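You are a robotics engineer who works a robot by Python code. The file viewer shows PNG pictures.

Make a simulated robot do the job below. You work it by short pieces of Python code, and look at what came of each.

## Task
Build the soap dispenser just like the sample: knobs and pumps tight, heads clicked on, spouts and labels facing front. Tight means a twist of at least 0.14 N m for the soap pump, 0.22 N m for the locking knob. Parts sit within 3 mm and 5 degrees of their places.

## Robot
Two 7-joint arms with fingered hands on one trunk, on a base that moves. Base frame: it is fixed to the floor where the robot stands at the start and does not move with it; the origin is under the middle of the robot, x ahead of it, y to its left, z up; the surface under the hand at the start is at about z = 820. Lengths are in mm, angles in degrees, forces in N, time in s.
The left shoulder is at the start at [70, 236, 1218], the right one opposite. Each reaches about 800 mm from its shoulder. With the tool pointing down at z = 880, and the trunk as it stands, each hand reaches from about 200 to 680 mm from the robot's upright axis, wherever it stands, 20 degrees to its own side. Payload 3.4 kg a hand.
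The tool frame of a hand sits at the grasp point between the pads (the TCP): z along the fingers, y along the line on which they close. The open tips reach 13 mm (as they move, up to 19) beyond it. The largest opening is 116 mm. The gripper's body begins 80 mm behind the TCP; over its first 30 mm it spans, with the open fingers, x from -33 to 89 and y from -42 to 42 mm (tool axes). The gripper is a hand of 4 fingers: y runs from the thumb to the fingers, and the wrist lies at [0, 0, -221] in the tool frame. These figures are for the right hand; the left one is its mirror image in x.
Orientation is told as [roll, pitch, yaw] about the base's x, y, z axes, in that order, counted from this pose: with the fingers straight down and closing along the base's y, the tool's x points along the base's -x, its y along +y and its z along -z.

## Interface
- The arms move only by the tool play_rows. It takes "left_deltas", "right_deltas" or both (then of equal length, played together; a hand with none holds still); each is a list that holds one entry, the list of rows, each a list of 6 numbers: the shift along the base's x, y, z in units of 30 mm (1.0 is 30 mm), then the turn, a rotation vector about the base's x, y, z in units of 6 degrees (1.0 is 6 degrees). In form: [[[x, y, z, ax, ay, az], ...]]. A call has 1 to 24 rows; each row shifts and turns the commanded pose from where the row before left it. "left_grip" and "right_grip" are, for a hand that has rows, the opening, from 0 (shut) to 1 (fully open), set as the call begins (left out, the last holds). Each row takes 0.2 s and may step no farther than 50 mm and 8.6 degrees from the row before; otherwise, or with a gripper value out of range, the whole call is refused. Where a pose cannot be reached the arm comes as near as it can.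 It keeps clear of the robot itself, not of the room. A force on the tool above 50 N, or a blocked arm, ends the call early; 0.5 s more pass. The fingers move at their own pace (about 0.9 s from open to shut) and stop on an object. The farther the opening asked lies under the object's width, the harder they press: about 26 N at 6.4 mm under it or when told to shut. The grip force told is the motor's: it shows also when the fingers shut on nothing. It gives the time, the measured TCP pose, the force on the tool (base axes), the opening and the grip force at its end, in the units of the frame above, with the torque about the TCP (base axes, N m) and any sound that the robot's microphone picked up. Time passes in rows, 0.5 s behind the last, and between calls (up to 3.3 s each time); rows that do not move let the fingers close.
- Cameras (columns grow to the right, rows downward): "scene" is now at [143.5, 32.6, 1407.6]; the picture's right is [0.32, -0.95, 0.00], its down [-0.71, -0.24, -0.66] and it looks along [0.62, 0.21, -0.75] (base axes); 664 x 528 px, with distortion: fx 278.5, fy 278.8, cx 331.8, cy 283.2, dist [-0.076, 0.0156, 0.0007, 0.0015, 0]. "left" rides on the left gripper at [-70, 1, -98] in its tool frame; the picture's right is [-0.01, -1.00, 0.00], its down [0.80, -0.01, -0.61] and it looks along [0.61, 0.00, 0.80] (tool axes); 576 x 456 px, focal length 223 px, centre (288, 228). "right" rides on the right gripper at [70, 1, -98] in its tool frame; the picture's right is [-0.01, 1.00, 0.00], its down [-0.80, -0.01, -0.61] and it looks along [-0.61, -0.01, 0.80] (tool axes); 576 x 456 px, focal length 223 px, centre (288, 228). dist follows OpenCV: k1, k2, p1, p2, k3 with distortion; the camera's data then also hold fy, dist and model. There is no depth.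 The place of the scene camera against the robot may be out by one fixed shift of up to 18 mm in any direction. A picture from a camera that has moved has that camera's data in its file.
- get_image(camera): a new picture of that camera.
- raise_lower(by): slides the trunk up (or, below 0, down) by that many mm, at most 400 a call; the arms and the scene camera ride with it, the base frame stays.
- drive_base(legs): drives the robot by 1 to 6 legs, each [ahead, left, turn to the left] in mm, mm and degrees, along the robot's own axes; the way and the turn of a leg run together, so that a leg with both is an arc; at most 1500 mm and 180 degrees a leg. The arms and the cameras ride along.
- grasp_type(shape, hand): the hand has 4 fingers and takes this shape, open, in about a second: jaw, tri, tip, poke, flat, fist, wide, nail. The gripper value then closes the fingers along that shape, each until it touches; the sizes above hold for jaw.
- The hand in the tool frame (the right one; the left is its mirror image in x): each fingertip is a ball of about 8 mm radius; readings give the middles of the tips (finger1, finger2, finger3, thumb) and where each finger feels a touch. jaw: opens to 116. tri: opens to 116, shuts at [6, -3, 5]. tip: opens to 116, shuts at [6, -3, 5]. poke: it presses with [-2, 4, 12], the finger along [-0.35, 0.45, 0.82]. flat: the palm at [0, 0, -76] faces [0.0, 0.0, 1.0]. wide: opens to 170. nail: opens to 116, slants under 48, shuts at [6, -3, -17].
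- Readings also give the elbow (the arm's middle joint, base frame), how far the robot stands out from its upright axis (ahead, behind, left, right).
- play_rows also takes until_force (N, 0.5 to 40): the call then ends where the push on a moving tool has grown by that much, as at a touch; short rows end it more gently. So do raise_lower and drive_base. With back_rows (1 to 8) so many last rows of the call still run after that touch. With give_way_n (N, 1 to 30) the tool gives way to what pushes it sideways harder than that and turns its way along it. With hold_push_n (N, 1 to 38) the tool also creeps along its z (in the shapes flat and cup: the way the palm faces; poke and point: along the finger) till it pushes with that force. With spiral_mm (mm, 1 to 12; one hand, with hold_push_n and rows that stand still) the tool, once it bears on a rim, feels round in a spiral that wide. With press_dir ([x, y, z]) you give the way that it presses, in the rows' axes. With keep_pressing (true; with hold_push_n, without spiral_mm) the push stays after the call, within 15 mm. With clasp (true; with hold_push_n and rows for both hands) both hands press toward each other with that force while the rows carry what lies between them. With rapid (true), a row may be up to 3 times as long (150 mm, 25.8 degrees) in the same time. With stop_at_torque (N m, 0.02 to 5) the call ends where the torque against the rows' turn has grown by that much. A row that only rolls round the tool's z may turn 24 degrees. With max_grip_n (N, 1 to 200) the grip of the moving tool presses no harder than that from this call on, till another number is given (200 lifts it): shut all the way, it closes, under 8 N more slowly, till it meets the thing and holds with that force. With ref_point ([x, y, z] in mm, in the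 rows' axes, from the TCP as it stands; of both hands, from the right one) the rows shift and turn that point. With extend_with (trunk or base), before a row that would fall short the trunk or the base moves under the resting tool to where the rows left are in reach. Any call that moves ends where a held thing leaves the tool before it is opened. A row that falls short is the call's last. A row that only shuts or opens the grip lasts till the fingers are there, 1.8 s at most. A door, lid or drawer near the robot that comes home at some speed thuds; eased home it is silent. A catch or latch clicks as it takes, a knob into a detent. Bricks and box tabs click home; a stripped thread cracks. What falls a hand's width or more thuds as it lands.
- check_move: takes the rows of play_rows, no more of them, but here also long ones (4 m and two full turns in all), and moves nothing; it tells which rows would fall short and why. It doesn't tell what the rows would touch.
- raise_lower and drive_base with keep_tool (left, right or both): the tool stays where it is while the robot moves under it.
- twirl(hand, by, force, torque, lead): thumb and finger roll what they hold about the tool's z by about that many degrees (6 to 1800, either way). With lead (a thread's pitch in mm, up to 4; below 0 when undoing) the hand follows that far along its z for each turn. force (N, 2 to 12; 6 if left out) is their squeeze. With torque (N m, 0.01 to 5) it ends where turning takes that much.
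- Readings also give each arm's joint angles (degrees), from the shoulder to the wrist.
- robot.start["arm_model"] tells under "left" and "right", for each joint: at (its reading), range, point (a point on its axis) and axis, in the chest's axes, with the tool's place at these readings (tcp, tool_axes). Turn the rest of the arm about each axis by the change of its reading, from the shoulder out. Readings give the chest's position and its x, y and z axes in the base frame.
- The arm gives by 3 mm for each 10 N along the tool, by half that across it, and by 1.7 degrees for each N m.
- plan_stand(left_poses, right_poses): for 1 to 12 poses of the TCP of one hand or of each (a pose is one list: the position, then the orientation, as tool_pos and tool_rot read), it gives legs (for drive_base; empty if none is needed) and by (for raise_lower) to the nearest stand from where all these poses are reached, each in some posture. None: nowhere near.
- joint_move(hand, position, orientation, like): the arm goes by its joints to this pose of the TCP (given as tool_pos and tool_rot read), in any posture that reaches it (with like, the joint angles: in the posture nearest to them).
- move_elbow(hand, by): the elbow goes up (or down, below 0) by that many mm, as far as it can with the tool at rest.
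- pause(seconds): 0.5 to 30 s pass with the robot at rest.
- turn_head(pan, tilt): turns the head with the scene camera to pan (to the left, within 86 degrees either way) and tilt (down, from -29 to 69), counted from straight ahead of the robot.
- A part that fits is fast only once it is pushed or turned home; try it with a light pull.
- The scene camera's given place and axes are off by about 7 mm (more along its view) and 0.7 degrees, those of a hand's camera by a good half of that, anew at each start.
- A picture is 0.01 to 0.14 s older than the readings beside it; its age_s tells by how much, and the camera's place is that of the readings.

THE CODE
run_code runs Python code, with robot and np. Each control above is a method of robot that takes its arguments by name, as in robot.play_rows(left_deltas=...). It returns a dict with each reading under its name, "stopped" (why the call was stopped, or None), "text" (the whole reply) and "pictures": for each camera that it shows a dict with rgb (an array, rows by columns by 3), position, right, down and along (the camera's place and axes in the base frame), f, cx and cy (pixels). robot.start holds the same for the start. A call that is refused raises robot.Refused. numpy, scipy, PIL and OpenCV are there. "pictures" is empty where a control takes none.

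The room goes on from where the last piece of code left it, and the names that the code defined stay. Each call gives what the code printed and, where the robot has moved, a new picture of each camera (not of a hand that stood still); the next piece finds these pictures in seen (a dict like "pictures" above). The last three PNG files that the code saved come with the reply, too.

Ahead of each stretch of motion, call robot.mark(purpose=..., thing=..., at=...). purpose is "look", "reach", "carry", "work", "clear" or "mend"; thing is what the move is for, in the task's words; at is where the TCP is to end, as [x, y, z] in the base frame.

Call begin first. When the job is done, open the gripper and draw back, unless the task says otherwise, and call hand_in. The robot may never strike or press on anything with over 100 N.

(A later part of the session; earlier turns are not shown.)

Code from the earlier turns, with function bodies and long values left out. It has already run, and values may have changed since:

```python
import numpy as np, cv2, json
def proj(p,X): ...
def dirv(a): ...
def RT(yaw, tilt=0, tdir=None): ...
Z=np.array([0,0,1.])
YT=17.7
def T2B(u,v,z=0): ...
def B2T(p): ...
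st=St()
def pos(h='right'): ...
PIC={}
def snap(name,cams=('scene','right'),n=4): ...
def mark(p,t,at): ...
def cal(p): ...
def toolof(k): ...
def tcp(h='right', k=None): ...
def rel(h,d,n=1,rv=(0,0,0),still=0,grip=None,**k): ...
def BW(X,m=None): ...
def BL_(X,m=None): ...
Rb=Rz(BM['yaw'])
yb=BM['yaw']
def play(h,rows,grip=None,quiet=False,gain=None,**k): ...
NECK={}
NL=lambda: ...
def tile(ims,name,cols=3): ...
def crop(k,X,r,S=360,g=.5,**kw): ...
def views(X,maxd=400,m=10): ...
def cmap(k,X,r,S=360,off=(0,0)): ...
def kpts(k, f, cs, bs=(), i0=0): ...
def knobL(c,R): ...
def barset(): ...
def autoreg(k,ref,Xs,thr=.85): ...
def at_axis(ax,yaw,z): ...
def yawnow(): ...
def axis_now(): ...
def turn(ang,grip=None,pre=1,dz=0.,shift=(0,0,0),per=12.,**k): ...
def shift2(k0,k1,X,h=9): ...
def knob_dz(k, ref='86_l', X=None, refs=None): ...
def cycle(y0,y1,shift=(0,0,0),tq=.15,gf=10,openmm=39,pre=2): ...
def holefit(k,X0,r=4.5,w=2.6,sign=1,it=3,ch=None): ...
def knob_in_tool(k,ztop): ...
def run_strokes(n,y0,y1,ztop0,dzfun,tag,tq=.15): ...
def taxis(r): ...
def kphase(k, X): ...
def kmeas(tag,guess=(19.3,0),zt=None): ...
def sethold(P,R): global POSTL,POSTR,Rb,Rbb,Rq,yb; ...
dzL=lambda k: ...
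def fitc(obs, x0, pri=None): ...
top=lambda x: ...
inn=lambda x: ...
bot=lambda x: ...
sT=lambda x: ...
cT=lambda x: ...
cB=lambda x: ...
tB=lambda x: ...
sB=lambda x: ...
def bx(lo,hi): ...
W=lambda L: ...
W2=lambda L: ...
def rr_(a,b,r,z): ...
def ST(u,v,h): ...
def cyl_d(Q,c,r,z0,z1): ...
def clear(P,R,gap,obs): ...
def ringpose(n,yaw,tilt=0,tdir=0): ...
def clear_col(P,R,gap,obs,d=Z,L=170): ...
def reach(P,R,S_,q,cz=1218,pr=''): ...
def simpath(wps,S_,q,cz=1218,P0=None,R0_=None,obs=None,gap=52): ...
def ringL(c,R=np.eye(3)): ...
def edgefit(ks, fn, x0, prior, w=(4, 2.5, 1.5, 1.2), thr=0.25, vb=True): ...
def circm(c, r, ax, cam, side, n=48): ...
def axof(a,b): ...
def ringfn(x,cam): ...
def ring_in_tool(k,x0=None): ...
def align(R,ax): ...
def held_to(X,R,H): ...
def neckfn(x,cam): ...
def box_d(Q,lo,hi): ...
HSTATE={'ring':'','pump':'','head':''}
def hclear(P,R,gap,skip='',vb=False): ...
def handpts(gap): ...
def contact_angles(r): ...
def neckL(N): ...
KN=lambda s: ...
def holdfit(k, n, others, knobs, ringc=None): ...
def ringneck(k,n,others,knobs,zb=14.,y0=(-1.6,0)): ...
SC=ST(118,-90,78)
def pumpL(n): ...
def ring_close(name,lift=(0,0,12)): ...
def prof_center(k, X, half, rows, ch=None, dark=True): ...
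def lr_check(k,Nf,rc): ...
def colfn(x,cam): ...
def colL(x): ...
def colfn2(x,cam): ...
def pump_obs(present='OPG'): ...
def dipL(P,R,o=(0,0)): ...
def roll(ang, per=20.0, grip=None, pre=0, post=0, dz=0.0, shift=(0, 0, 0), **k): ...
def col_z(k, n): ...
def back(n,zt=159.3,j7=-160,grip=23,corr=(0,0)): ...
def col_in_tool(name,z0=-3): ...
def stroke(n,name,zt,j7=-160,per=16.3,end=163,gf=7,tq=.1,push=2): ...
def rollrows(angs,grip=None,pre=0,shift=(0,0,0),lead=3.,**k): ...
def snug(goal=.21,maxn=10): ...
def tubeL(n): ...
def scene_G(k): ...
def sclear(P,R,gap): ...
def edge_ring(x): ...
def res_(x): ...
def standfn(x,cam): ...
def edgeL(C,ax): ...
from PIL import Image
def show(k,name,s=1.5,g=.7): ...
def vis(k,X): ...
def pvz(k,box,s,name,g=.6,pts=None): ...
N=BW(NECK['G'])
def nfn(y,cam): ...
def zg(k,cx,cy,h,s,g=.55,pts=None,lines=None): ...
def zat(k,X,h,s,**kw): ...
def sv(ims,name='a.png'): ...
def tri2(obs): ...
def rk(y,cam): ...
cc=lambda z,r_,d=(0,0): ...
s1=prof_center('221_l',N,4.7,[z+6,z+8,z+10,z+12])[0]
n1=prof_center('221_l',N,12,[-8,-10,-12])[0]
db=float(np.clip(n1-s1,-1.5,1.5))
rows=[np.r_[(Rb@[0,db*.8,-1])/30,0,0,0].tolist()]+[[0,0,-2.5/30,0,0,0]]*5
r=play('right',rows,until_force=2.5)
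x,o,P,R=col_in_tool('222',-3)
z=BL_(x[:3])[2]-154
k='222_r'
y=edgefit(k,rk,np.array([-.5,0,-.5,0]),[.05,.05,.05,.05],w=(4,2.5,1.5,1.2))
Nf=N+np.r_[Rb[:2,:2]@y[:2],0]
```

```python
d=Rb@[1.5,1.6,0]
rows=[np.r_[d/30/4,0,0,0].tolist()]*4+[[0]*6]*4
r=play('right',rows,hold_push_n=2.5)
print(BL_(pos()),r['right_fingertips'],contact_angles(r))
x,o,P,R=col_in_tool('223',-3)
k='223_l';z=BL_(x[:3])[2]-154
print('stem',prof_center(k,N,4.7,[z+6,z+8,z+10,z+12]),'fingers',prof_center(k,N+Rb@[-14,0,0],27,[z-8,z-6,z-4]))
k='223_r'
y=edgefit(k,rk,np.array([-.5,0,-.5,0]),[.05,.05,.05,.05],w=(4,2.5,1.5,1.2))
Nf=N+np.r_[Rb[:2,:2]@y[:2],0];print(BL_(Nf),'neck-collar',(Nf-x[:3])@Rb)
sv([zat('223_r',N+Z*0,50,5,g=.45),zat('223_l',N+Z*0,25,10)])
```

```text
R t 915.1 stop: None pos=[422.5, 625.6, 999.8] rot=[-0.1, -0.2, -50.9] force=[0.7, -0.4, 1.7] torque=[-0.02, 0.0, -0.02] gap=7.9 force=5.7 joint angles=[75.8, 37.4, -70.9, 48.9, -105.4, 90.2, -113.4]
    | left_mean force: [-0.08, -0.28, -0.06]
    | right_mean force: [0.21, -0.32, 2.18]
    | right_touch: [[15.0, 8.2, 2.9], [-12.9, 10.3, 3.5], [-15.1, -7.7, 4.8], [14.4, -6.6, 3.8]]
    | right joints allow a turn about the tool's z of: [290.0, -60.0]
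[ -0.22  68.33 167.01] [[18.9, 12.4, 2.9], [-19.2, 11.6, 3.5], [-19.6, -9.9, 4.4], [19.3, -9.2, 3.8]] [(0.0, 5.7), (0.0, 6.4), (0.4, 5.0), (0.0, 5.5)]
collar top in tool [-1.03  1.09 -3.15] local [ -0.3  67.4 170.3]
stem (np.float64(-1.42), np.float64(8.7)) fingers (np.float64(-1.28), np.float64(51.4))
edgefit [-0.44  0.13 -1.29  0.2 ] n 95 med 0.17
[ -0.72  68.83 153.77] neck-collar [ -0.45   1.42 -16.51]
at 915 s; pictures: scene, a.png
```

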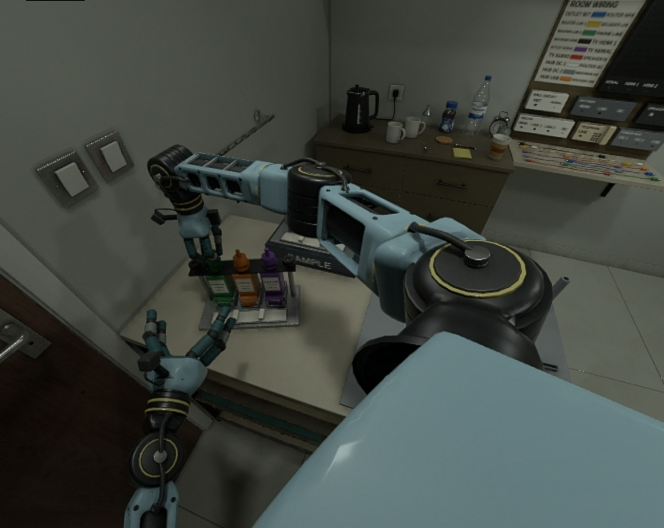

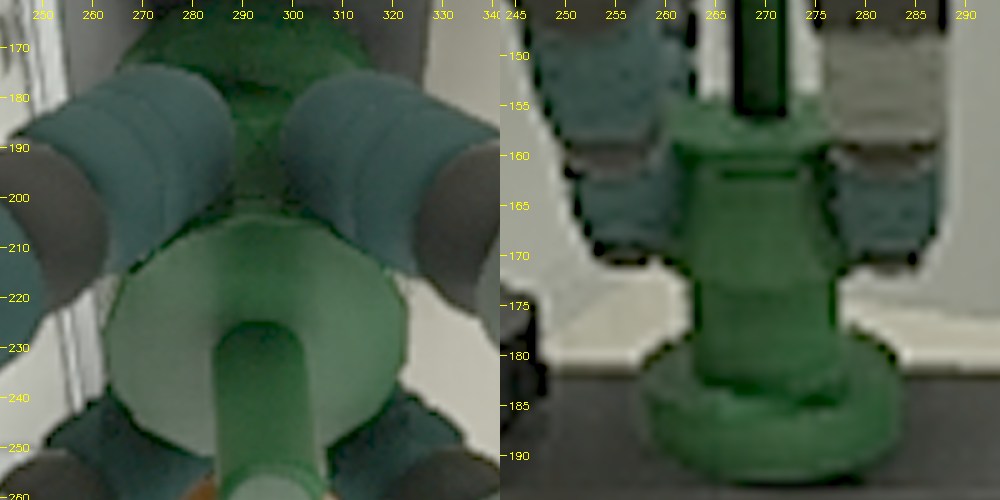

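```python
d=Rb@[-.3,1.3,0]
rows=[np.r_[d/30/4,0,0,0].tolist()]*4+[[0]*6]*4
r=play('right',rows,hold_push_n=2.5)
print(BL_(pos()),r['right_fingertips'],contact_angles(r))
def colchk(nm):
    global x,o,P,R,y
    x,o,P,R=col_in_tool(nm,-3)
    k=nm+'_l';z=BL_(x[:3])[2]-154
    print('stem',prof_center(k,N,4.7,[z+6,z+8,z+10,z+12]),'fingers',prof_center(k,N+Rb@[-14,0,0],27,[z-8,z-6,z-4]))
    k=nm+'_r'
    y=edgefit(k,rk,np.array([-.5,0,-.5,0]),[.05,.05,.05,.05],w=(4,2.5,1.5,1.2))
    Nf=N+np.r_[Rb[:2,:2]@y[:2],0];print(BL_(Nf),'neck-collar',(Nf-x[:3])@Rb)
    sv([zat(nm+'_r',N+Z*0,50,5,g=.45),zat(nm+'_l',N+Z*0,25,10)])
colchk('224')
```

```text
R t 917.0 stop: None pos=[420.2, 627.2, 997.8] rot=[-0.1, -0.2, -50.9] force=[-0.4, 0.1, -0.3] torque=[-0.02, 0.01, 0.0] gap=7.9 force=6.3 joint angles=[75.7, 36.9, -71.0, 48.3, -105.4, 89.9, -113.5]
    | left_mean force: [-0.11, 0.01, 0.1]
    | right_mean force: [0.07, -0.43, 0.03]
    | right_touch: [[15.1, 7.9, 3.6], [-13.3, 10.1, 4.2], [-14.0, -7.0, 3.7], [13.5, -7.5, 3.7]]
    | right joints allow a turn about the tool's z of: [290.0, -50.0]
[ -0.99  71.02 165.01] [[18.8, 11.8, 5.0], [-19.2, 11.6, 3.5], [-19.6, -9.9, 4.4], [19.3, -9.2, 3.8]] [(-1.4, 5.4), (0.7, 6.1), (-0.7, 6.3), (-0.1, 6.0)]
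collar top in tool [-0.85  0.96 -3.07] local [ -2.2  68.9 168.2]
stem (np.float64(0.3), np.float64(8.8)) fingers (np.float64(0.45), np.float64(51.93))
edgefit [-0.64 -0.97 -2.65 -0.36] n 79 med 0.21
[ -0.92  67.73 153.77] neck-collar [  1.26  -1.19 -14.43]
at 917 s; pictures: scene, a.png
```

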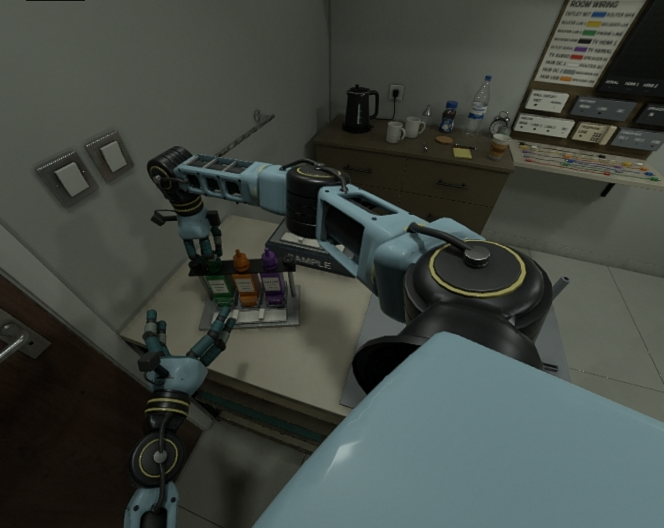

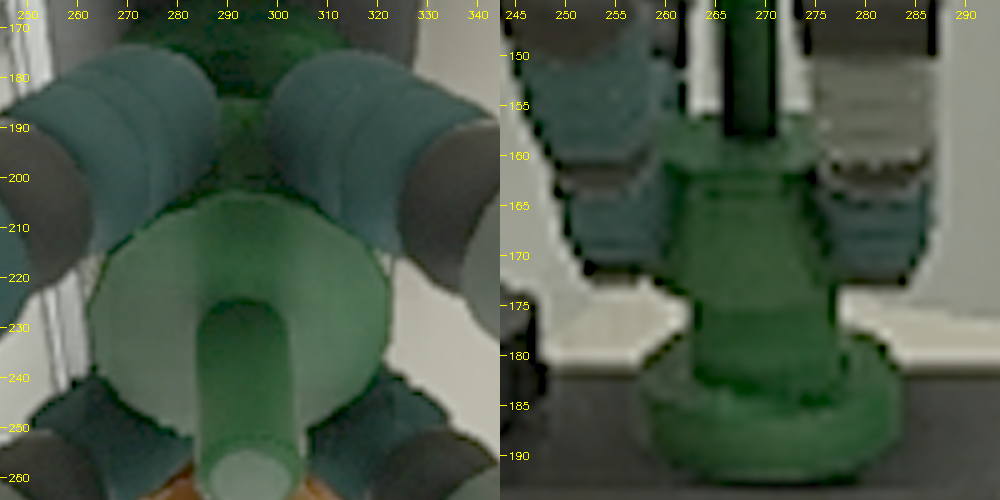

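```python
rows=[np.r_[(Rb@[0,-.5,-2])/30,0,0,0].tolist()]+[[0,0,-2/30,0,0,0]]*4
r=play('right',rows,until_force=3)
print(BL_(pos()),r['right_fingertips'],contact_angles(r))
colchk('225')
for yaw in range(0,360,15):
    print(yaw,hclear(BW([NECK['G'][0],NECK['G'][1],158]),RT(yb+yaw),10,'G'),hclear(BW([NECK['G'][0],NECK['G'][1],158.5]),RT(yb+yaw),23,'G'),hclear(BW([NECK['G'][0],NECK['G'][1],155]),RT(yb+yaw),10,'G'))
```

```text
R t 918.4 stop: stopped in row 5 (right hand): the force on the tool changed by as much as was asked; the commanded pose now lies on the row's line, as far along as the tool got pos=[421.2, 626.1, 992.8] rot=[0.0, -0.2, -50.9] force=[-0.8, -0.8, 2.0] torque=[0.03, -0.02, 0.01] gap=7.9 force=5.5 joint angles=[75.4, 36.9, -71.1, 48.4, -105.5, 89.5, -113.3]
    | right_touch: [[13.9, 8.3, 2.5], [-13.1, 9.4, 4.1], [-14.7, -7.4, 3.9], [13.6, -6.7, 3.9]]
    | right joints allow a turn about the tool's z of: [290.0, -60.0]
    | stopped in row 5 (right hand): the force on the tool changed by as much as was asked; the commanded pose now lies on the row's line, as far along as the tool got
[ -0.91  69.54 160.01] [[18.8, 11.8, 5.0], [-19.2, 11.6, 3.5], [-19.6, -9.9, 4.4], [19.3, -9.2, 3.8]] [(-2.5, 6.0), (0.6, 6.5), (-0.5, 5.5), (0.1, 6.2)]
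collar top in tool [-0.1   0.9  -4.07] local [ -2.   69.1 165.5]
stem (np.float64(0.33), np.float64(8.99)) fingers (np.float64(0.57), np.float64(52.44))
edgefit [-1.31 -0.94 -2.02 -0.69] n 87 med 0.21
[ -1.59  67.76 153.77] neck-collar [  0.46  -1.31 -11.78]
0 (np.float64(18.1), 'knob1') (np.float64(13.9), 'knob1') (np.float64(16.4), 'knob1')
15 (np.float64(13.3), 'knob1') (np.float64(8.2), 'knob1') (np.float64(11.2), 'knob1')
30 (np.float64(9.1), 'knob1') (np.float64(4.4), 'knob1') (np.float64(7.8), 'knob1')
45 (np.float64(6.4), 'knob1') (np.float64(3.3), 'knob1') (np.float64(4.9), 'knob1')
60 (np.float64(6.0), 'knob1') (np.float64(4.8), 'knob1') (np.float64(4.4), 'knob1')
75 (np.float64(7.9), 'knob1') (np.float64(8.9), 'knob1') (np.float64(6.5), 'knob1')
90 (np.float64(11.5), 'knob1') (np.float64(14.5), 'knob1') (np.float64(10.4), 'knob1')
105 (np.float64(7.8), 'knob1') (np.float64(8.7), 'knob1') (np.float64(6.4), 'knob1')
120 (np.float64(6.0), 'knob1') (np.float64(4.6), 'knob1') (np.float64(4.4), 'knob1')
135 (np.float64(6.5), 'knob1') (np.float64(3.3), 'knob1') (np.float64(5.0), 'knob1')
150 (np.float64(9.3), 'knob1') (np.float64(4.5), 'knob1') (np.float64(7.9), 'knob1')
165 (np.float64(13.5), 'knob1') (np.float64(8.4), 'knob1') (np.float64(11.4), 'knob1')
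180 (np.float64(18.1), 'knob1') (np.float64(13.9), 'knob1') (np.float64(16.4), 'knob1')
195 (np.float64(13.3), 'knob1') (np.float64(8.2), 'knob1') (np.float64(11.2), 'knob1')
210 (np.float64(9.1), 'knob1') (np.float64(4.4), 'knob1') (np.float64(7.8), 'knob1')
225 (np.float64(6.4), 'knob1') (np.float64(3.3), 'knob1') (np.float64(4.9), 'knob1')
240 (np.float64(6.0), 'knob1') (np.float64(4.8), 'knob1') (np.float64(4.4), 'knob1')
255 (np.float64(7.9), 'knob1') (np.float64(8.9), 'knob1') (np.float64(6.5), 'knob1')
270 (np.float64(11.5), 'knob1') (np.float64(14.5), 'knob1') (np.float64(10.4), 'knob1')
285 (np.float64(7.8), 'knob1') (np.float64(8.7), 'knob1') (np.float64(6.4), 'knob1')
300 (np.float64(6.0), 'knob1') (np.float64(4.6), 'knob1') (np.float64(4.4), 'knob1')
315 (np.float64(6.5), 'knob1') (np.float64(3.3), 'knob1') (np.float64(5.0), 'knob1')
330 (np.float64(9.3), 'knob1') (np.float64(4.5), 'knob1') (np.float64(7.9), 'knob1')
345 (np.float64(13.5), 'knob1') (np.float64(8.4), 'knob1') (np.float64(11.4), 'knob1')
at 918 s; pictures: scene, right, a.png
```

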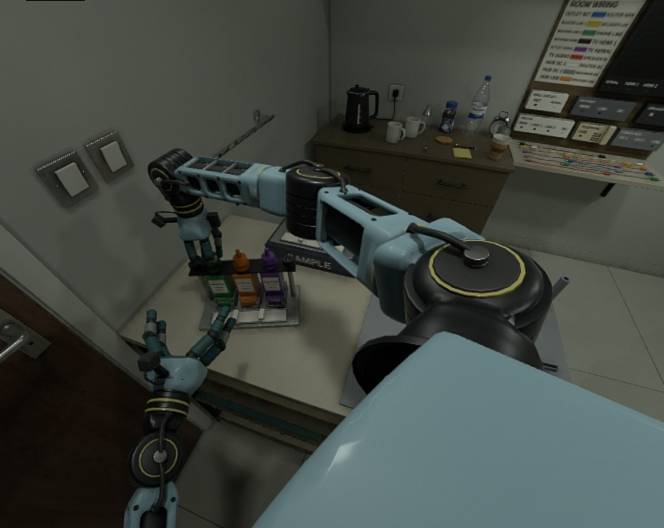

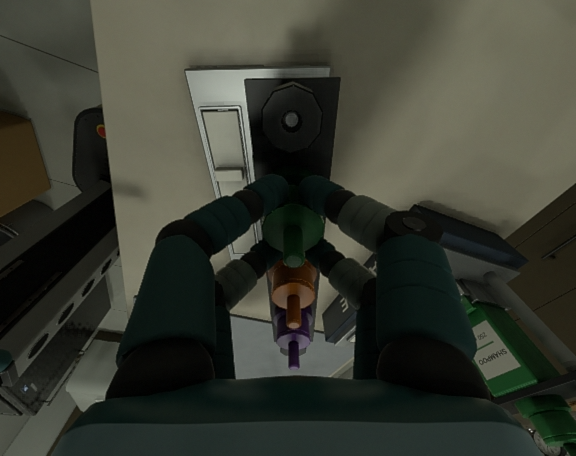

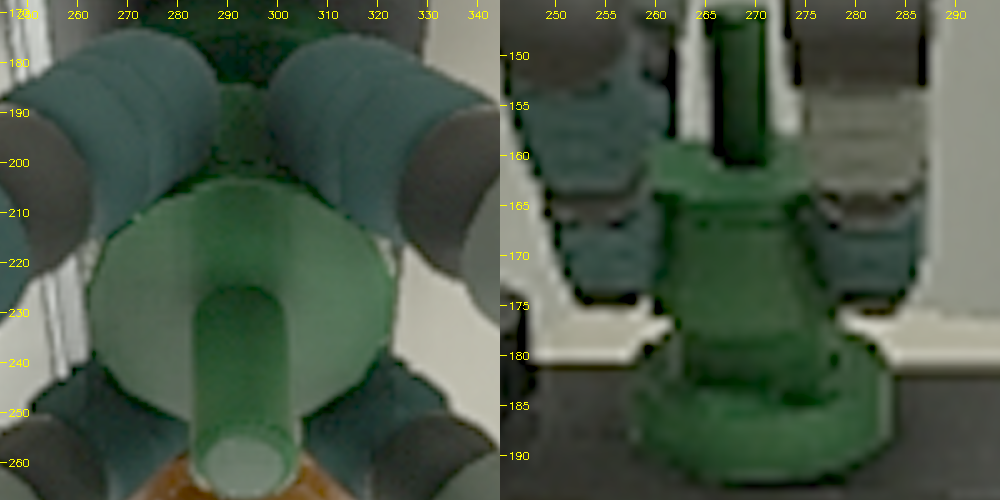

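```python
mark('work','green soap pump',BW([NECK['G'][0],NECK['G'][1],155]))
r=roll(165-st.r['right_joint angles'][6],per=15,hold_push_n=3.5,stop_at_torque=.1)
print(contact_angles(r))
x,o,P,R=col_in_tool('226',-4)
sv([zat('226_r',N+Z*0,50,5,g=.45),zat('226_l',N+Z*0,25,10)])
```

```text
t922.8 yaw 30.6 j7 163.2 loc [ -1.2  69.  159.5] F [3.4, 1.7, 2.6] T [0.02, -0.06, 0.04] gap 7.8 gf 6.3  []
[(-0.3, 5.2), (0.5, 6.0), (-0.1, 6.0), (1.0, 5.7)]
collar top in tool [-1.02  0.57 -3.35] local [ -0.4  69.4 161.6]
at 923 s; pictures: scene, right, a.png
```

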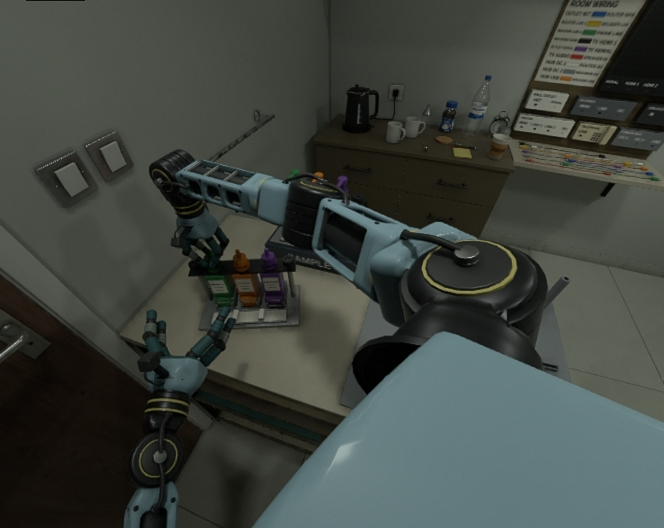

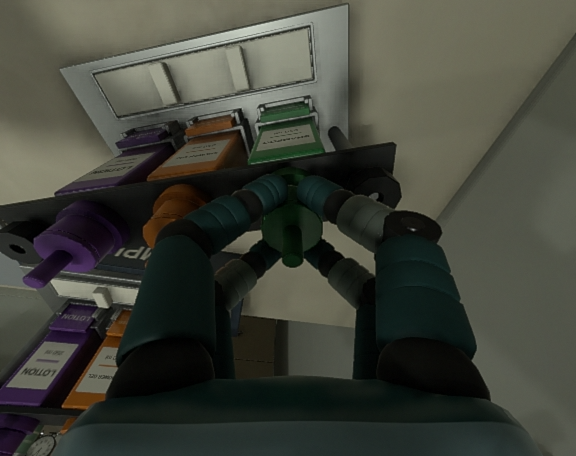

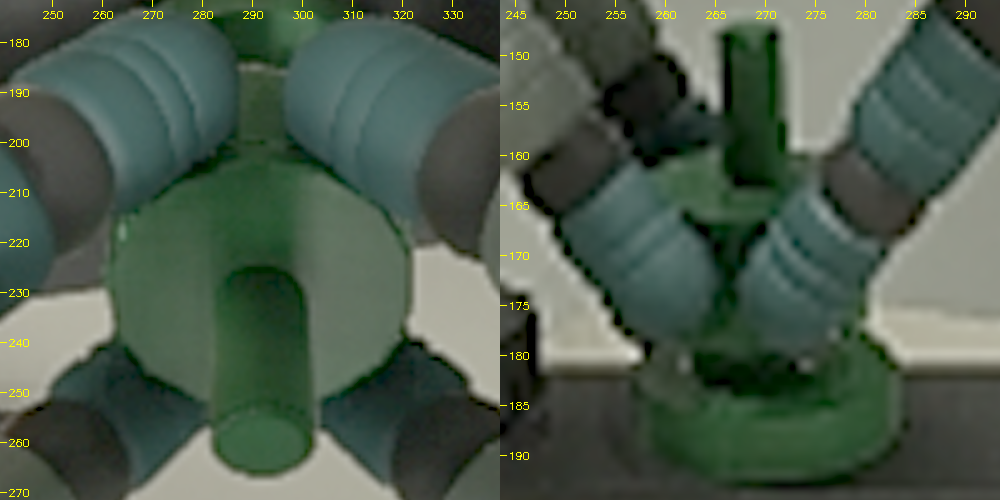

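```python
r=stroke('G','227',159.3)
x,o,P,R=col_in_tool('228',-4)
sv([zat('228_r',N+Z*0,50,5,g=.45),zat('228_l',N+Z*0,25,10)])
```

```text
t928.1 yaw 354.0 j7 -157.9 loc [ -1.8  69.2 157.8] F [0.1, 0.3, -0.7] T [0.02, -0.03, -0.01] gap 23.4 gf 0.0  []
collar top in tool [-0.78  0.82 -4.77] local [ -1.6  68.9 162. ]
t934.6 yaw 33.3 j7 161.5 loc [ -1.6  68.5 153.5] F [0.1, 1.4, 1.5] T [0.02, 0.0, 0.02] gap 7.3 gf 4.5  []
[(0.4, 5.8), (-0.6, 6.1), (0.0, 5.1), (-0.5, 5.0)]
collar top in tool [-2.36  0.53 -5.1 ] local [ -0.6  69.2 159.5]
at 935 s; pictures: scene, right, a.png
```

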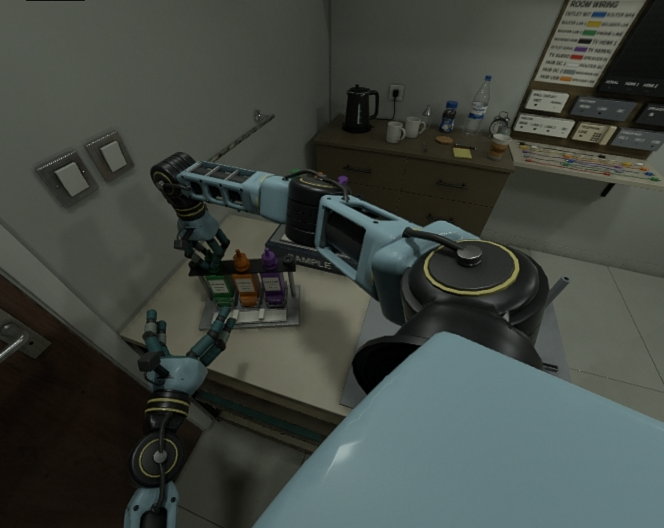

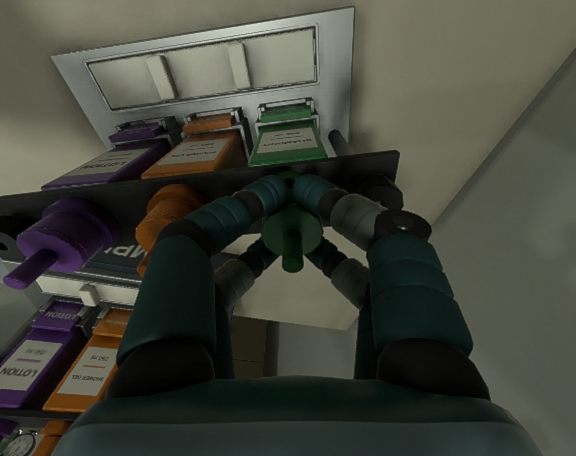

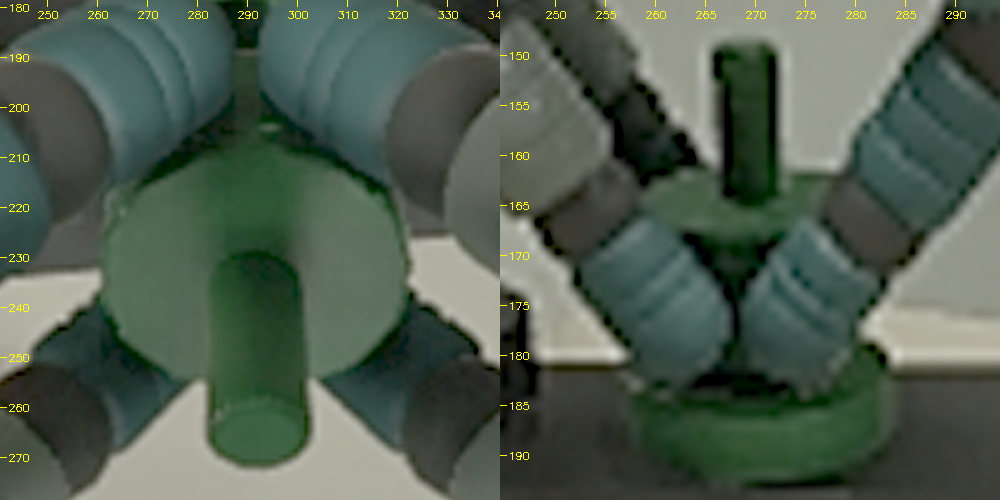

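```python
r=back('G',zt=158.7,j7=-160)
x,o,P,R=col_in_tool('229',-1)
sh=R@[o[0],o[1],0]*.6; print(sh)
assert np.linalg.norm(sh)<2.5
sh=sh+Z*(x[2]-3.2-P[2])
print(sh)
r=rollrows([10]+[18]*9+[16,14,12,11,10,9,9,8,8,8,8],grip=0,pre=3,shift=sh,stop_at_torque=.11,max_grip_n=9)
print(contact_angles(r))
x,o,P,R=col_in_tool('230',-3)
sv([zat('230_r',N+Z*0,50,5,g=.45),zat('230_l',N+Z*0,25,10)])
```

```text
t938.4 yaw 355.0 j7 -159.5 loc [ -0.8  68.3 158.7] F [1.1, 0.4, 0.5] T [0.0, 0.0, 0.03] gap 24.9 gf 0.0  []
collar top in tool [ 0.06  0.47 -2.14] local [ -1.5  70.3 160.4]
[-0.01  0.28 -0.  ]
[-0.01  0.28 -1.06]
t945.5 yaw 70.2 j7 124.4 loc [ -0.7  69.  155.7] F [0.0, 0.2, 0.8] T [0.05, -0.02, 0.06] gap 10.1 gf 9.0  []
[(0.3, 5.4), (0.2, 5.5), (0.3, 5.4), (-0.6, 5.7)]
collar top in tool [-0.08 -0.16 -2.38] local [  0.4  69.5 157.9]
at 945 s; pictures: scene, right, a.png
```

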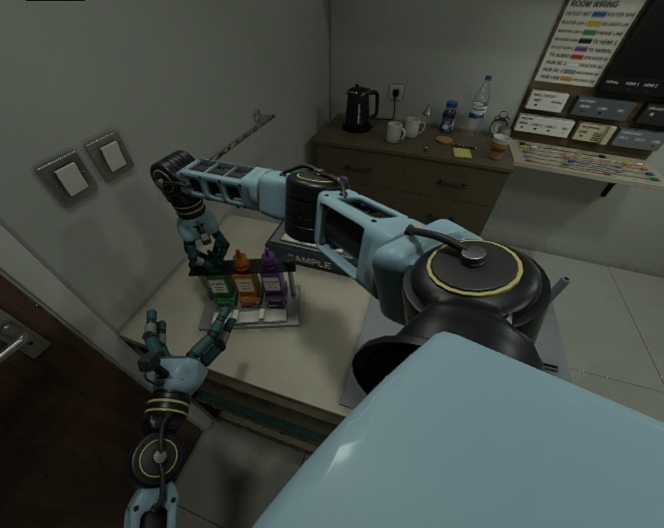

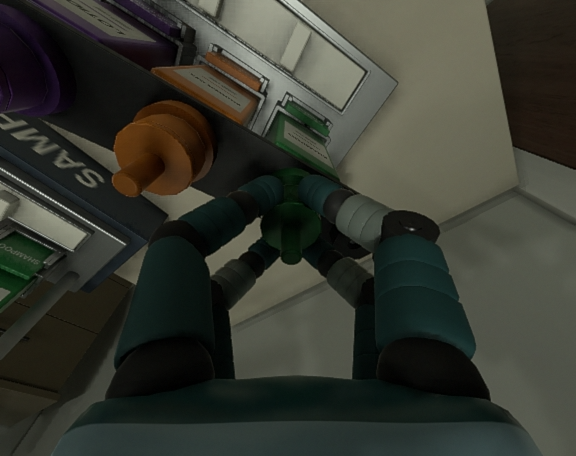

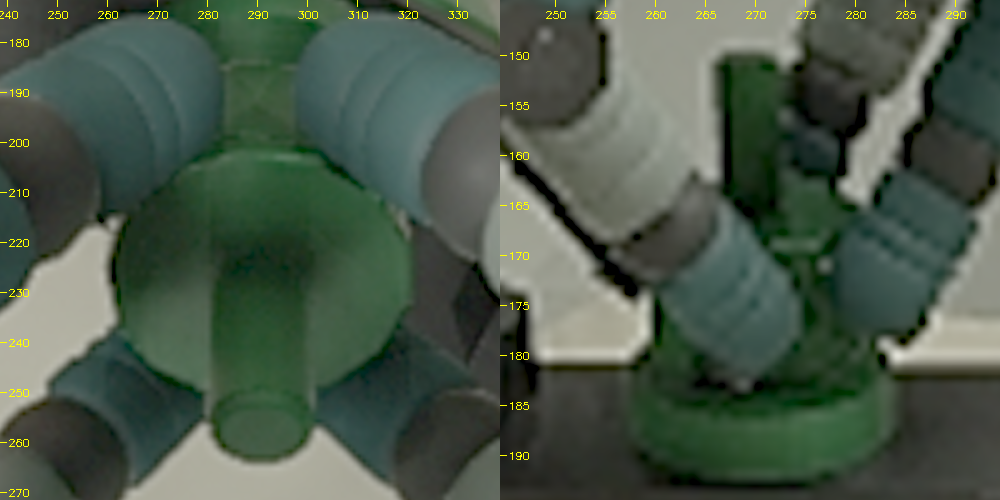

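```python
r=back('G',zt=158.5,j7=-115)
x,o,P,R=col_in_tool('231',0)
sh=R@[o[0],o[1],0]*.6; print(sh)
assert np.linalg.norm(sh)<2.5
sh=sh+Z*(x[2]-3.2-P[2])
print(sh)
r=rollrows([10,15,15,15,15,13,11,10,9,8,8,8,8,8,8,8,8,8,8,8,8],grip=0,pre=3,shift=sh,stop_at_torque=.11,max_grip_n=9)
print(contact_angles(r))
x,o,P,R=col_in_tool('232',-3)
sv([zat('232_r',N+Z*0,50,5,g=.45),zat('232_l',N+Z*0,25,10)])
```

```text
t949.6 yaw 309.2 j7 -114.0 loc [ -2.   69.3 158.8] F [0.1, -1.0, 0.3] T [-0.02, -0.01, 0.01] gap 22.6 gf 0.1  []
collar top in tool [-0.84  0.96 -0.02] local [ -2.3  69.2 157.4]
[ 0.76 -0.03 -0.01]
[ 0.76 -0.03 -3.2 ]
t955.0 yaw 108.1 j7 85.4 loc [ -1.2  69.1 153.6] F [0.5, 0.5, 1.0] T [0.04, -0.01, -0.01] gap 9.0 gf 9.3 stopped in row 24 (right hand): the torque grew by the amount asked; the commanded pose is now the measured on []
[(-1.4, 6.3), (0.0, 5.3), (0.3, 5.0), (-0.8, 5.6)]
collar top in tool [ 0.57  0.6  -3.71] local [ -0.5  69.4 157. ]
at 955 s; pictures: scene, right, a.png
```

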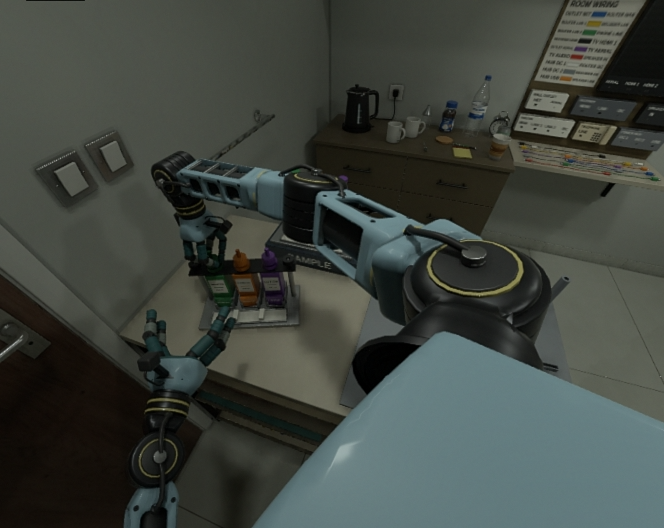

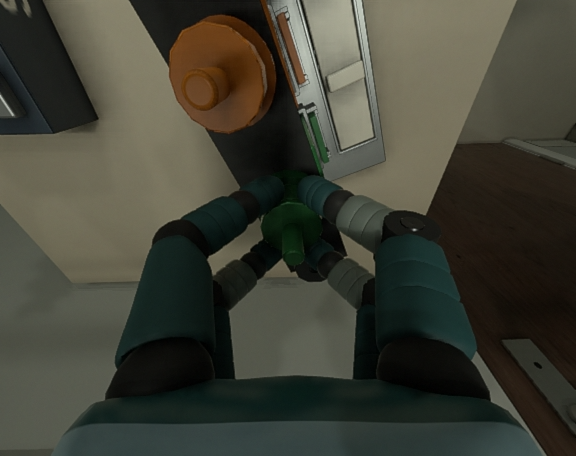

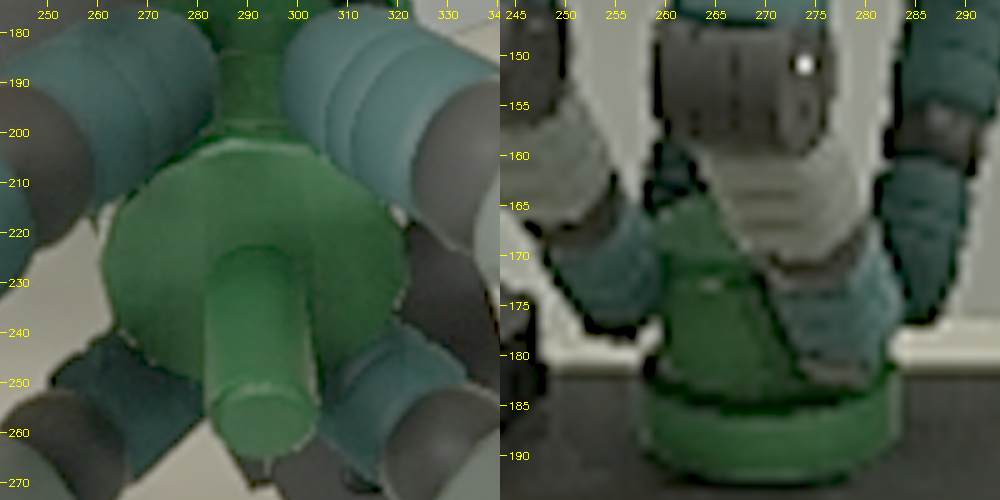

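```python
r=snug()
print(r['text'])
```

```text
t956.0 yaw 104.0 j7 89.5 loc [ -1.2  69.5 153.4] F [0.2, 1.0, 0.3] T [0.06, -0.05, 0.15] gap 9.2 gf 8.9  []
t956.6 yaw 102.3 j7 91.1 loc [ -1.1  69.5 153.4] F [0.4, 0.8, 1.3] T [0.04, 0.02, 0.22] gap 8.8 gf 8.8  []
[(-0.6, 6.0), (-1.3, 6.6), (0.0, 3.6), (-0.7, 5.7)] [[18.8, 10.3, 3.1], [-19.2, 11.8, 4.5], [-18.6, -9.2, 3.2], [19.1, -11.4, 4.5]]
time: 956.6
left_tool_pos: [271.1, 465.5, 1039.6]
left_tool_rot: [176.0, -87.1, -136.6]
left_contact_force: [-0.1, -0.8, 0.0]
left_wrist_torque: [0.0, 0.01, -0.01]
left_finger_gap: 115.9
left_grasp_force: 0.0
left_shape: jaw
left_fingertips: [[-18.8, 66.1, 5.5], [19.3, 66.0, 4.8], [19.8, -65.7, 5.0], [-19.4, -66.1, 4.2]]
left_joint angles: [8.7, 0.4, -47.0, 93.7, -118.0, 10.9, -144.6]
left_elbow: [-98.3, 92.2, 1011.4]
right_tool_pos: [421.1, 626.0, 986.2]
right_tool_rot: [1.3, 0.5, 102.3]
right_contact_force: [0.4, 0.8, 1.3]
right_wrist_torque: [0.04, 0.02, 0.22]
right_finger_gap: 8.8
right_grasp_force: 8.8
right_shape: jaw
right_fingertips: [[18.8, 10.3, 3.1], [-19.2, 11.8, 4.5], [-18.6, -9.2, 3.2], [19.1, -11.4, 4.5]]
right_touch: [[13.3, 8.0, 2.5], [-14.0, 7.7, 3.2], [-15.6, -7.2, 3.2], [14.3, -8.3, 3.8]]
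right_joint angles: [73.7, 35.4, -67.7, 45.3, -107.0, 90.0, 91.1]
right_elbow: [467.3, 326.0, 1221.9]
right joints allow a turn about the tool's z of: [80.0, -260.0]
trunk travel left (down, up): [-784.0, 156.0]
robot x, y, heading: [131.4, -15.4, 96.0]
stands out: [650.0, 263.0, 300.0, 444.0]
chest position: [131.2, -12.0, 1277.5]
chest axes: [[-0.1063, 0.9943, -0.0029], [-0.9943, -0.1063, 0.0014], [0.001, 0.003, 1.0]]
head pan, tilt: [-60.0, 47.9]
at 957 s; pictures: scene, right
```

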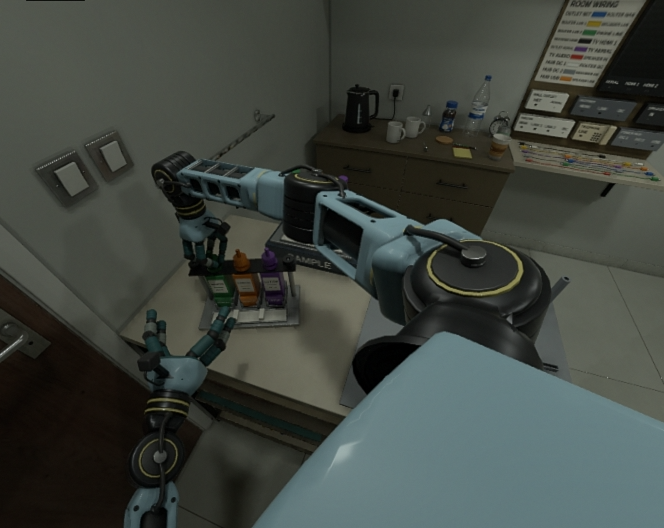

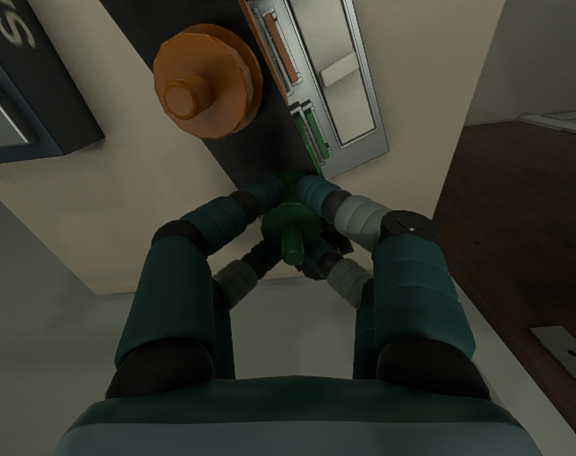

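```python
r=roll(1.2,per=5,post=2)
print([l for l in r['text'].split('\n') if 'mean' in l])
```

```text
t957.2 yaw 101.1 j7 92.2 loc [ -1.1  69.5 153.4] F [0.4, 2.2, 0.3] T [0.06, -0.03, 0.22] gap 8.7 gf 8.9  []
['left_mean force: [-0.01, 0.03, 0.25]', 'right_mean force: [0.04, 1.37, 0.56]']
at 957 s; pictures: scene
```

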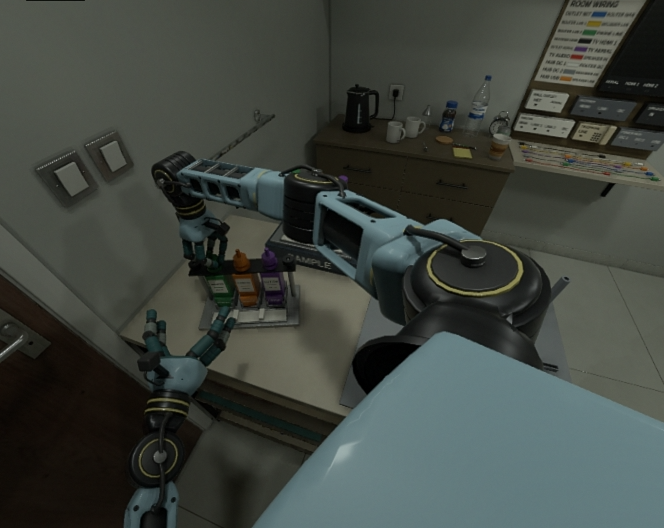

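```python
HSTATE['pump']='POG'
HEAD={'O':T2B(573.7,-218.6,860),'P':T2B(574.8,-297.8,860),'G':T2B(574.7,-377.4,860)}
vs=[]
for n in 'OPG':
    for k in PIC:
        c=cal(k);d=(HEAD[n]-np.array(c['position']));z=d@np.array(c['along'])
        if z>20 and np.linalg.norm(d)<230:
            u=np.ravel(proj(c,np.array([HEAD[n]])))
            if 20<u[0]<556 and 20<u[1]<436: vs.append((n,k,round(np.linalg.norm(d)),u.round().tolist(),B2T(c['position']).round().tolist()))
for v in vs: print(v)
```

```text
('O', '3_r', 216, [423.0, 263.0], [438.0, -329.0, 986.0])
('O', '4_r', 202, [441.0, 325.0], [424.0, -327.0, 943.0])
('O', '5_r', 210, [436.0, 308.0], [424.0, -330.0, 956.0])
('O', '10_r', 152, [291.0, 101.0], [553.0, -221.0, 1010.0])
('O', '35_r', 185, [185.0, 273.0], [685.0, -295.0, 986.0])
('O', '36_r', 174, [174.0, 284.0], [681.0, -296.0, 973.0])
('O', '37_r', 189, [187.0, 265.0], [682.0, -295.0, 994.0])
('O', '44_r', 202, [476.0, 54.0], [615.0, -114.0, 1028.0])
('O', '204_r', 142, [420.0, 221.0], [645.0, -291.0, 958.0])
('O', '205_r', 136, [427.0, 230.0], [645.0, -291.0, 950.0])
('O', '206_r', 131, [431.0, 237.0], [643.0, -290.0, 944.0])
('O', '207_r', 130, [431.0, 236.0], [643.0, -290.0, 944.0])
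('P', '3_r', 189, [326.0, 264.0], [438.0, -329.0, 986.0])
('P', '4_r', 174, [328.0, 327.0], [424.0, -327.0, 943.0])
('P', '5_r', 181, [330.0, 309.0], [424.0, -330.0, 956.0])
('P', '10_r', 170, [157.0, 103.0], [553.0, -221.0, 1010.0])
('P', '35_r', 168, [292.0, 271.0], [685.0, -295.0, 986.0])
('P', '36_r', 155, [291.0, 282.0], [681.0, -296.0, 973.0])
('P', '37_r', 172, [291.0, 263.0], [682.0, -295.0, 994.0])
('P', '204_r', 121, [501.0, 26.0], [645.0, -291.0, 958.0])
('P', '205_r', 114, [522.0, 22.0], [645.0, -291.0, 950.0])
('G', '3_r', 192, [229.0, 264.0], [438.0, -329.0, 986.0])
('G', '4_r', 179, [215.0, 327.0], [424.0, -327.0, 943.0])
('G', '5_r', 185, [224.0, 310.0], [424.0, -330.0, 956.0])
('G', '10_r', 218, [21.0, 103.0], [553.0, -221.0, 1010.0])
('G', '35_r', 187, [400.0, 271.0], [685.0, -295.0, 986.0])
('G', '36_r', 175, [408.0, 281.0], [681.0, -296.0, 973.0])
('G', '37_r', 191, [396.0, 263.0], [682.0, -295.0, 994.0])
at 957 s; pictures: none, as the robot has not moved
```

```python
H0=lambda n:HEAD[n]+T2B(-10,0,-12)
r1=np.hstack([zat('4_r',H0('P'),45,4,g=.6),zat('4_r',H0('O'),45,4,g=.6),zat('10_r',H0('O'),45,4,g=.6)])
r2=np.hstack([zat('207_r',H0('O'),90,2,g=.6),zat('36_r',H0('G'),45,4,g=.6),zat('44_r',H0('O'),60,3,g=.6)])
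Image.fromarray(np.vstack([r1,r2])).save('a.png')
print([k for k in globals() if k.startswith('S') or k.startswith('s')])
```

```text
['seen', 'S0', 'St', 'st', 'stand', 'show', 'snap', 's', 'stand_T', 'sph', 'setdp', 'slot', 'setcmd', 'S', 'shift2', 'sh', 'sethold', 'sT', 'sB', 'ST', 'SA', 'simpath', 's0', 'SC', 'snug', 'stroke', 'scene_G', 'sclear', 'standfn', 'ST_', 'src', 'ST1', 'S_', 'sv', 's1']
at 957 s; pictures: a.png
```

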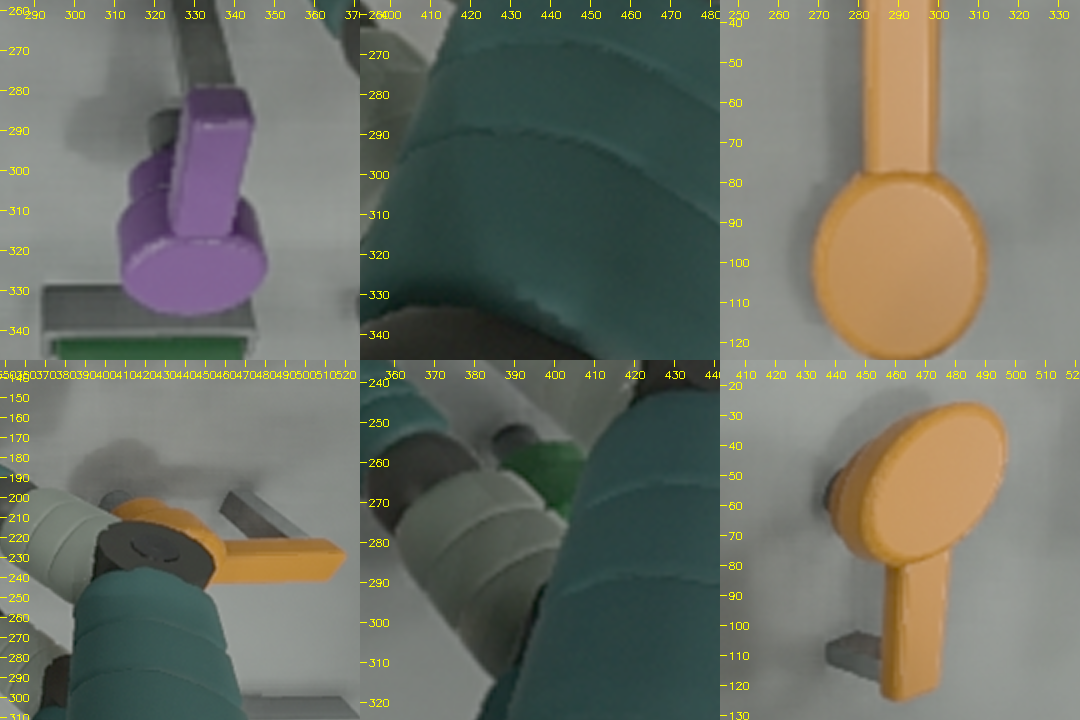

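```python
HD=dict(R=12.6,h=13.,r=8.5,hb=22.,L=45.,w=5.3,t0=.5,t1=8.)
def headL(c,yaw,D=HD,ax=Z):
    f=dirv(yaw);s=dirv(yaw+90);cc=lambda z,r_:[c-ax*z+r_*dirv(a) for a in range(0,361,10)]
    o=[(cc(0,D['R']),(255,0,0)),(cc(D['h'],D['R']),(255,0,0)),(cc(D['hb'],D['r']),(0,255,255))]
    for t in(D['t0'],D['t1']):
        o.append(([c-ax*t+f*11+s*D['w'],c-ax*t+f*D['L']+s*D['w'],c-ax*t+f*D['L']-s*D['w'],c-ax*t+f*11-s*D['w']],(255,255,0)))
    return o
def hv(k,n,h,s,c=None,yaw=None): 
    c=HEAD[n] if c is None else c;yaw=YT+180 if yaw is None else yaw
    return zat(k,c+dirv(yaw)*14-Z*10,h,s,g=.6,lines=headL(c,yaw))
r1=np.hstack([hv('4_r','P',45,5),hv('3_r','G',45,5),hv('10_r','P',45,5)])
r2=np.hstack([hv('213_r','O',25,9),hv('44_r','O',75,3),hv('204_r','P',75,3)])
Image.fromarray(np.vstack([r1,r2])).save('a.png')
```

```text
at 957 s; pictures: a.png
```

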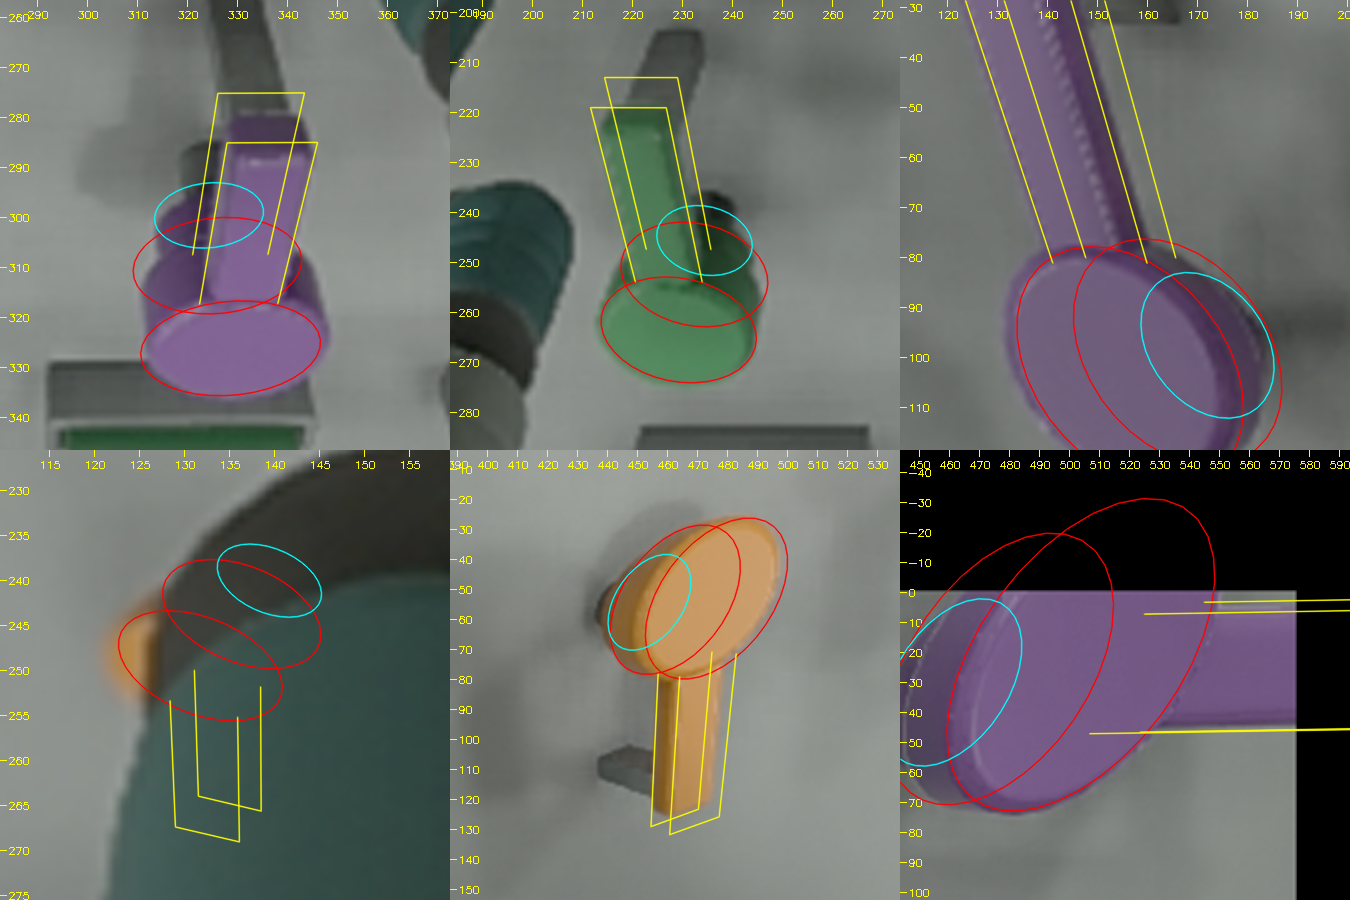

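```python
print(SC, B2T(SC) if np.size(SC)==3 else '')
```

```text
[np.float64(139.7770302712173), np.float64(-49.86363212361492), 95.7] [118.  -90.   95.7]
at 957 s; pictures: none, as the robot has not moved
```

```python
SH={'G':T2B(897,365,1080),'O':T2B(897,296,1080),'P':T2B(897,227,1080)}
vs=[]
for n in 'GOP':
    for k in PIC:
        if k.endswith('_s'): continue
        c=cal(k);d=(SH[n]-np.array(c['position']));z=d@np.array(c['along'])
        if z>20 and np.linalg.norm(d)<400:
            u=np.ravel(proj(c,np.array([SH[n]])))
            if 15<u[0]<560 and 15<u[1]<440 and not(u[1]>375 and 60<u[0]<520): vs.append((round(z),n,k,round(np.linalg.norm(d)),u.round().tolist(),B2T(c['position']).round().tolist()))
for v in sorted(vs)[:40]: print(v)
```

```text
(204, 'G', '154_r', 321, [558.0, 245.0], [617.0, 405.0, 1232.0])
(220, 'P', '130_r', 296, [150.0, 374.0], [657.0, 54.0, 1077.0])
(220, 'P', '131_r', 296, [150.0, 374.0], [657.0, 54.0, 1077.0])
(244, 'O', '154_r', 337, [493.0, 289.0], [617.0, 405.0, 1232.0])
(248, 'G', '173_r', 358, [510.0, 294.0], [592.0, 473.0, 1232.0])
(272, 'O', '130_r', 341, [202.0, 373.0], [657.0, 54.0, 1077.0])
(272, 'O', '131_r', 341, [202.0, 373.0], [657.0, 54.0, 1077.0])
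(283, 'P', '154_r', 365, [445.0, 321.0], [617.0, 405.0, 1232.0])
(287, 'O', '173_r', 384, [461.0, 325.0], [592.0, 473.0, 1232.0])
(324, 'G', '130_r', 393, [237.0, 373.0], [657.0, 54.0, 1077.0])
(324, 'G', '131_r', 393, [237.0, 373.0], [657.0, 54.0, 1077.0])
at 957 s; pictures: none, as the robot has not moved
```

```python
r1=np.hstack([zat('131_r',SH['P']-Z*20,50,6,g=.6),zat('154_r',SH['G']-Z*20,50,6,g=.6)])
r2=np.hstack([zg('217_r',475,305,50,6,g=.5),zg('232_l',410,105,50,6,g=.7)])
Image.fromarray(np.vstack([r1,r2])).save('a.png')
```

```text
at 957 s; pictures: a.png
```

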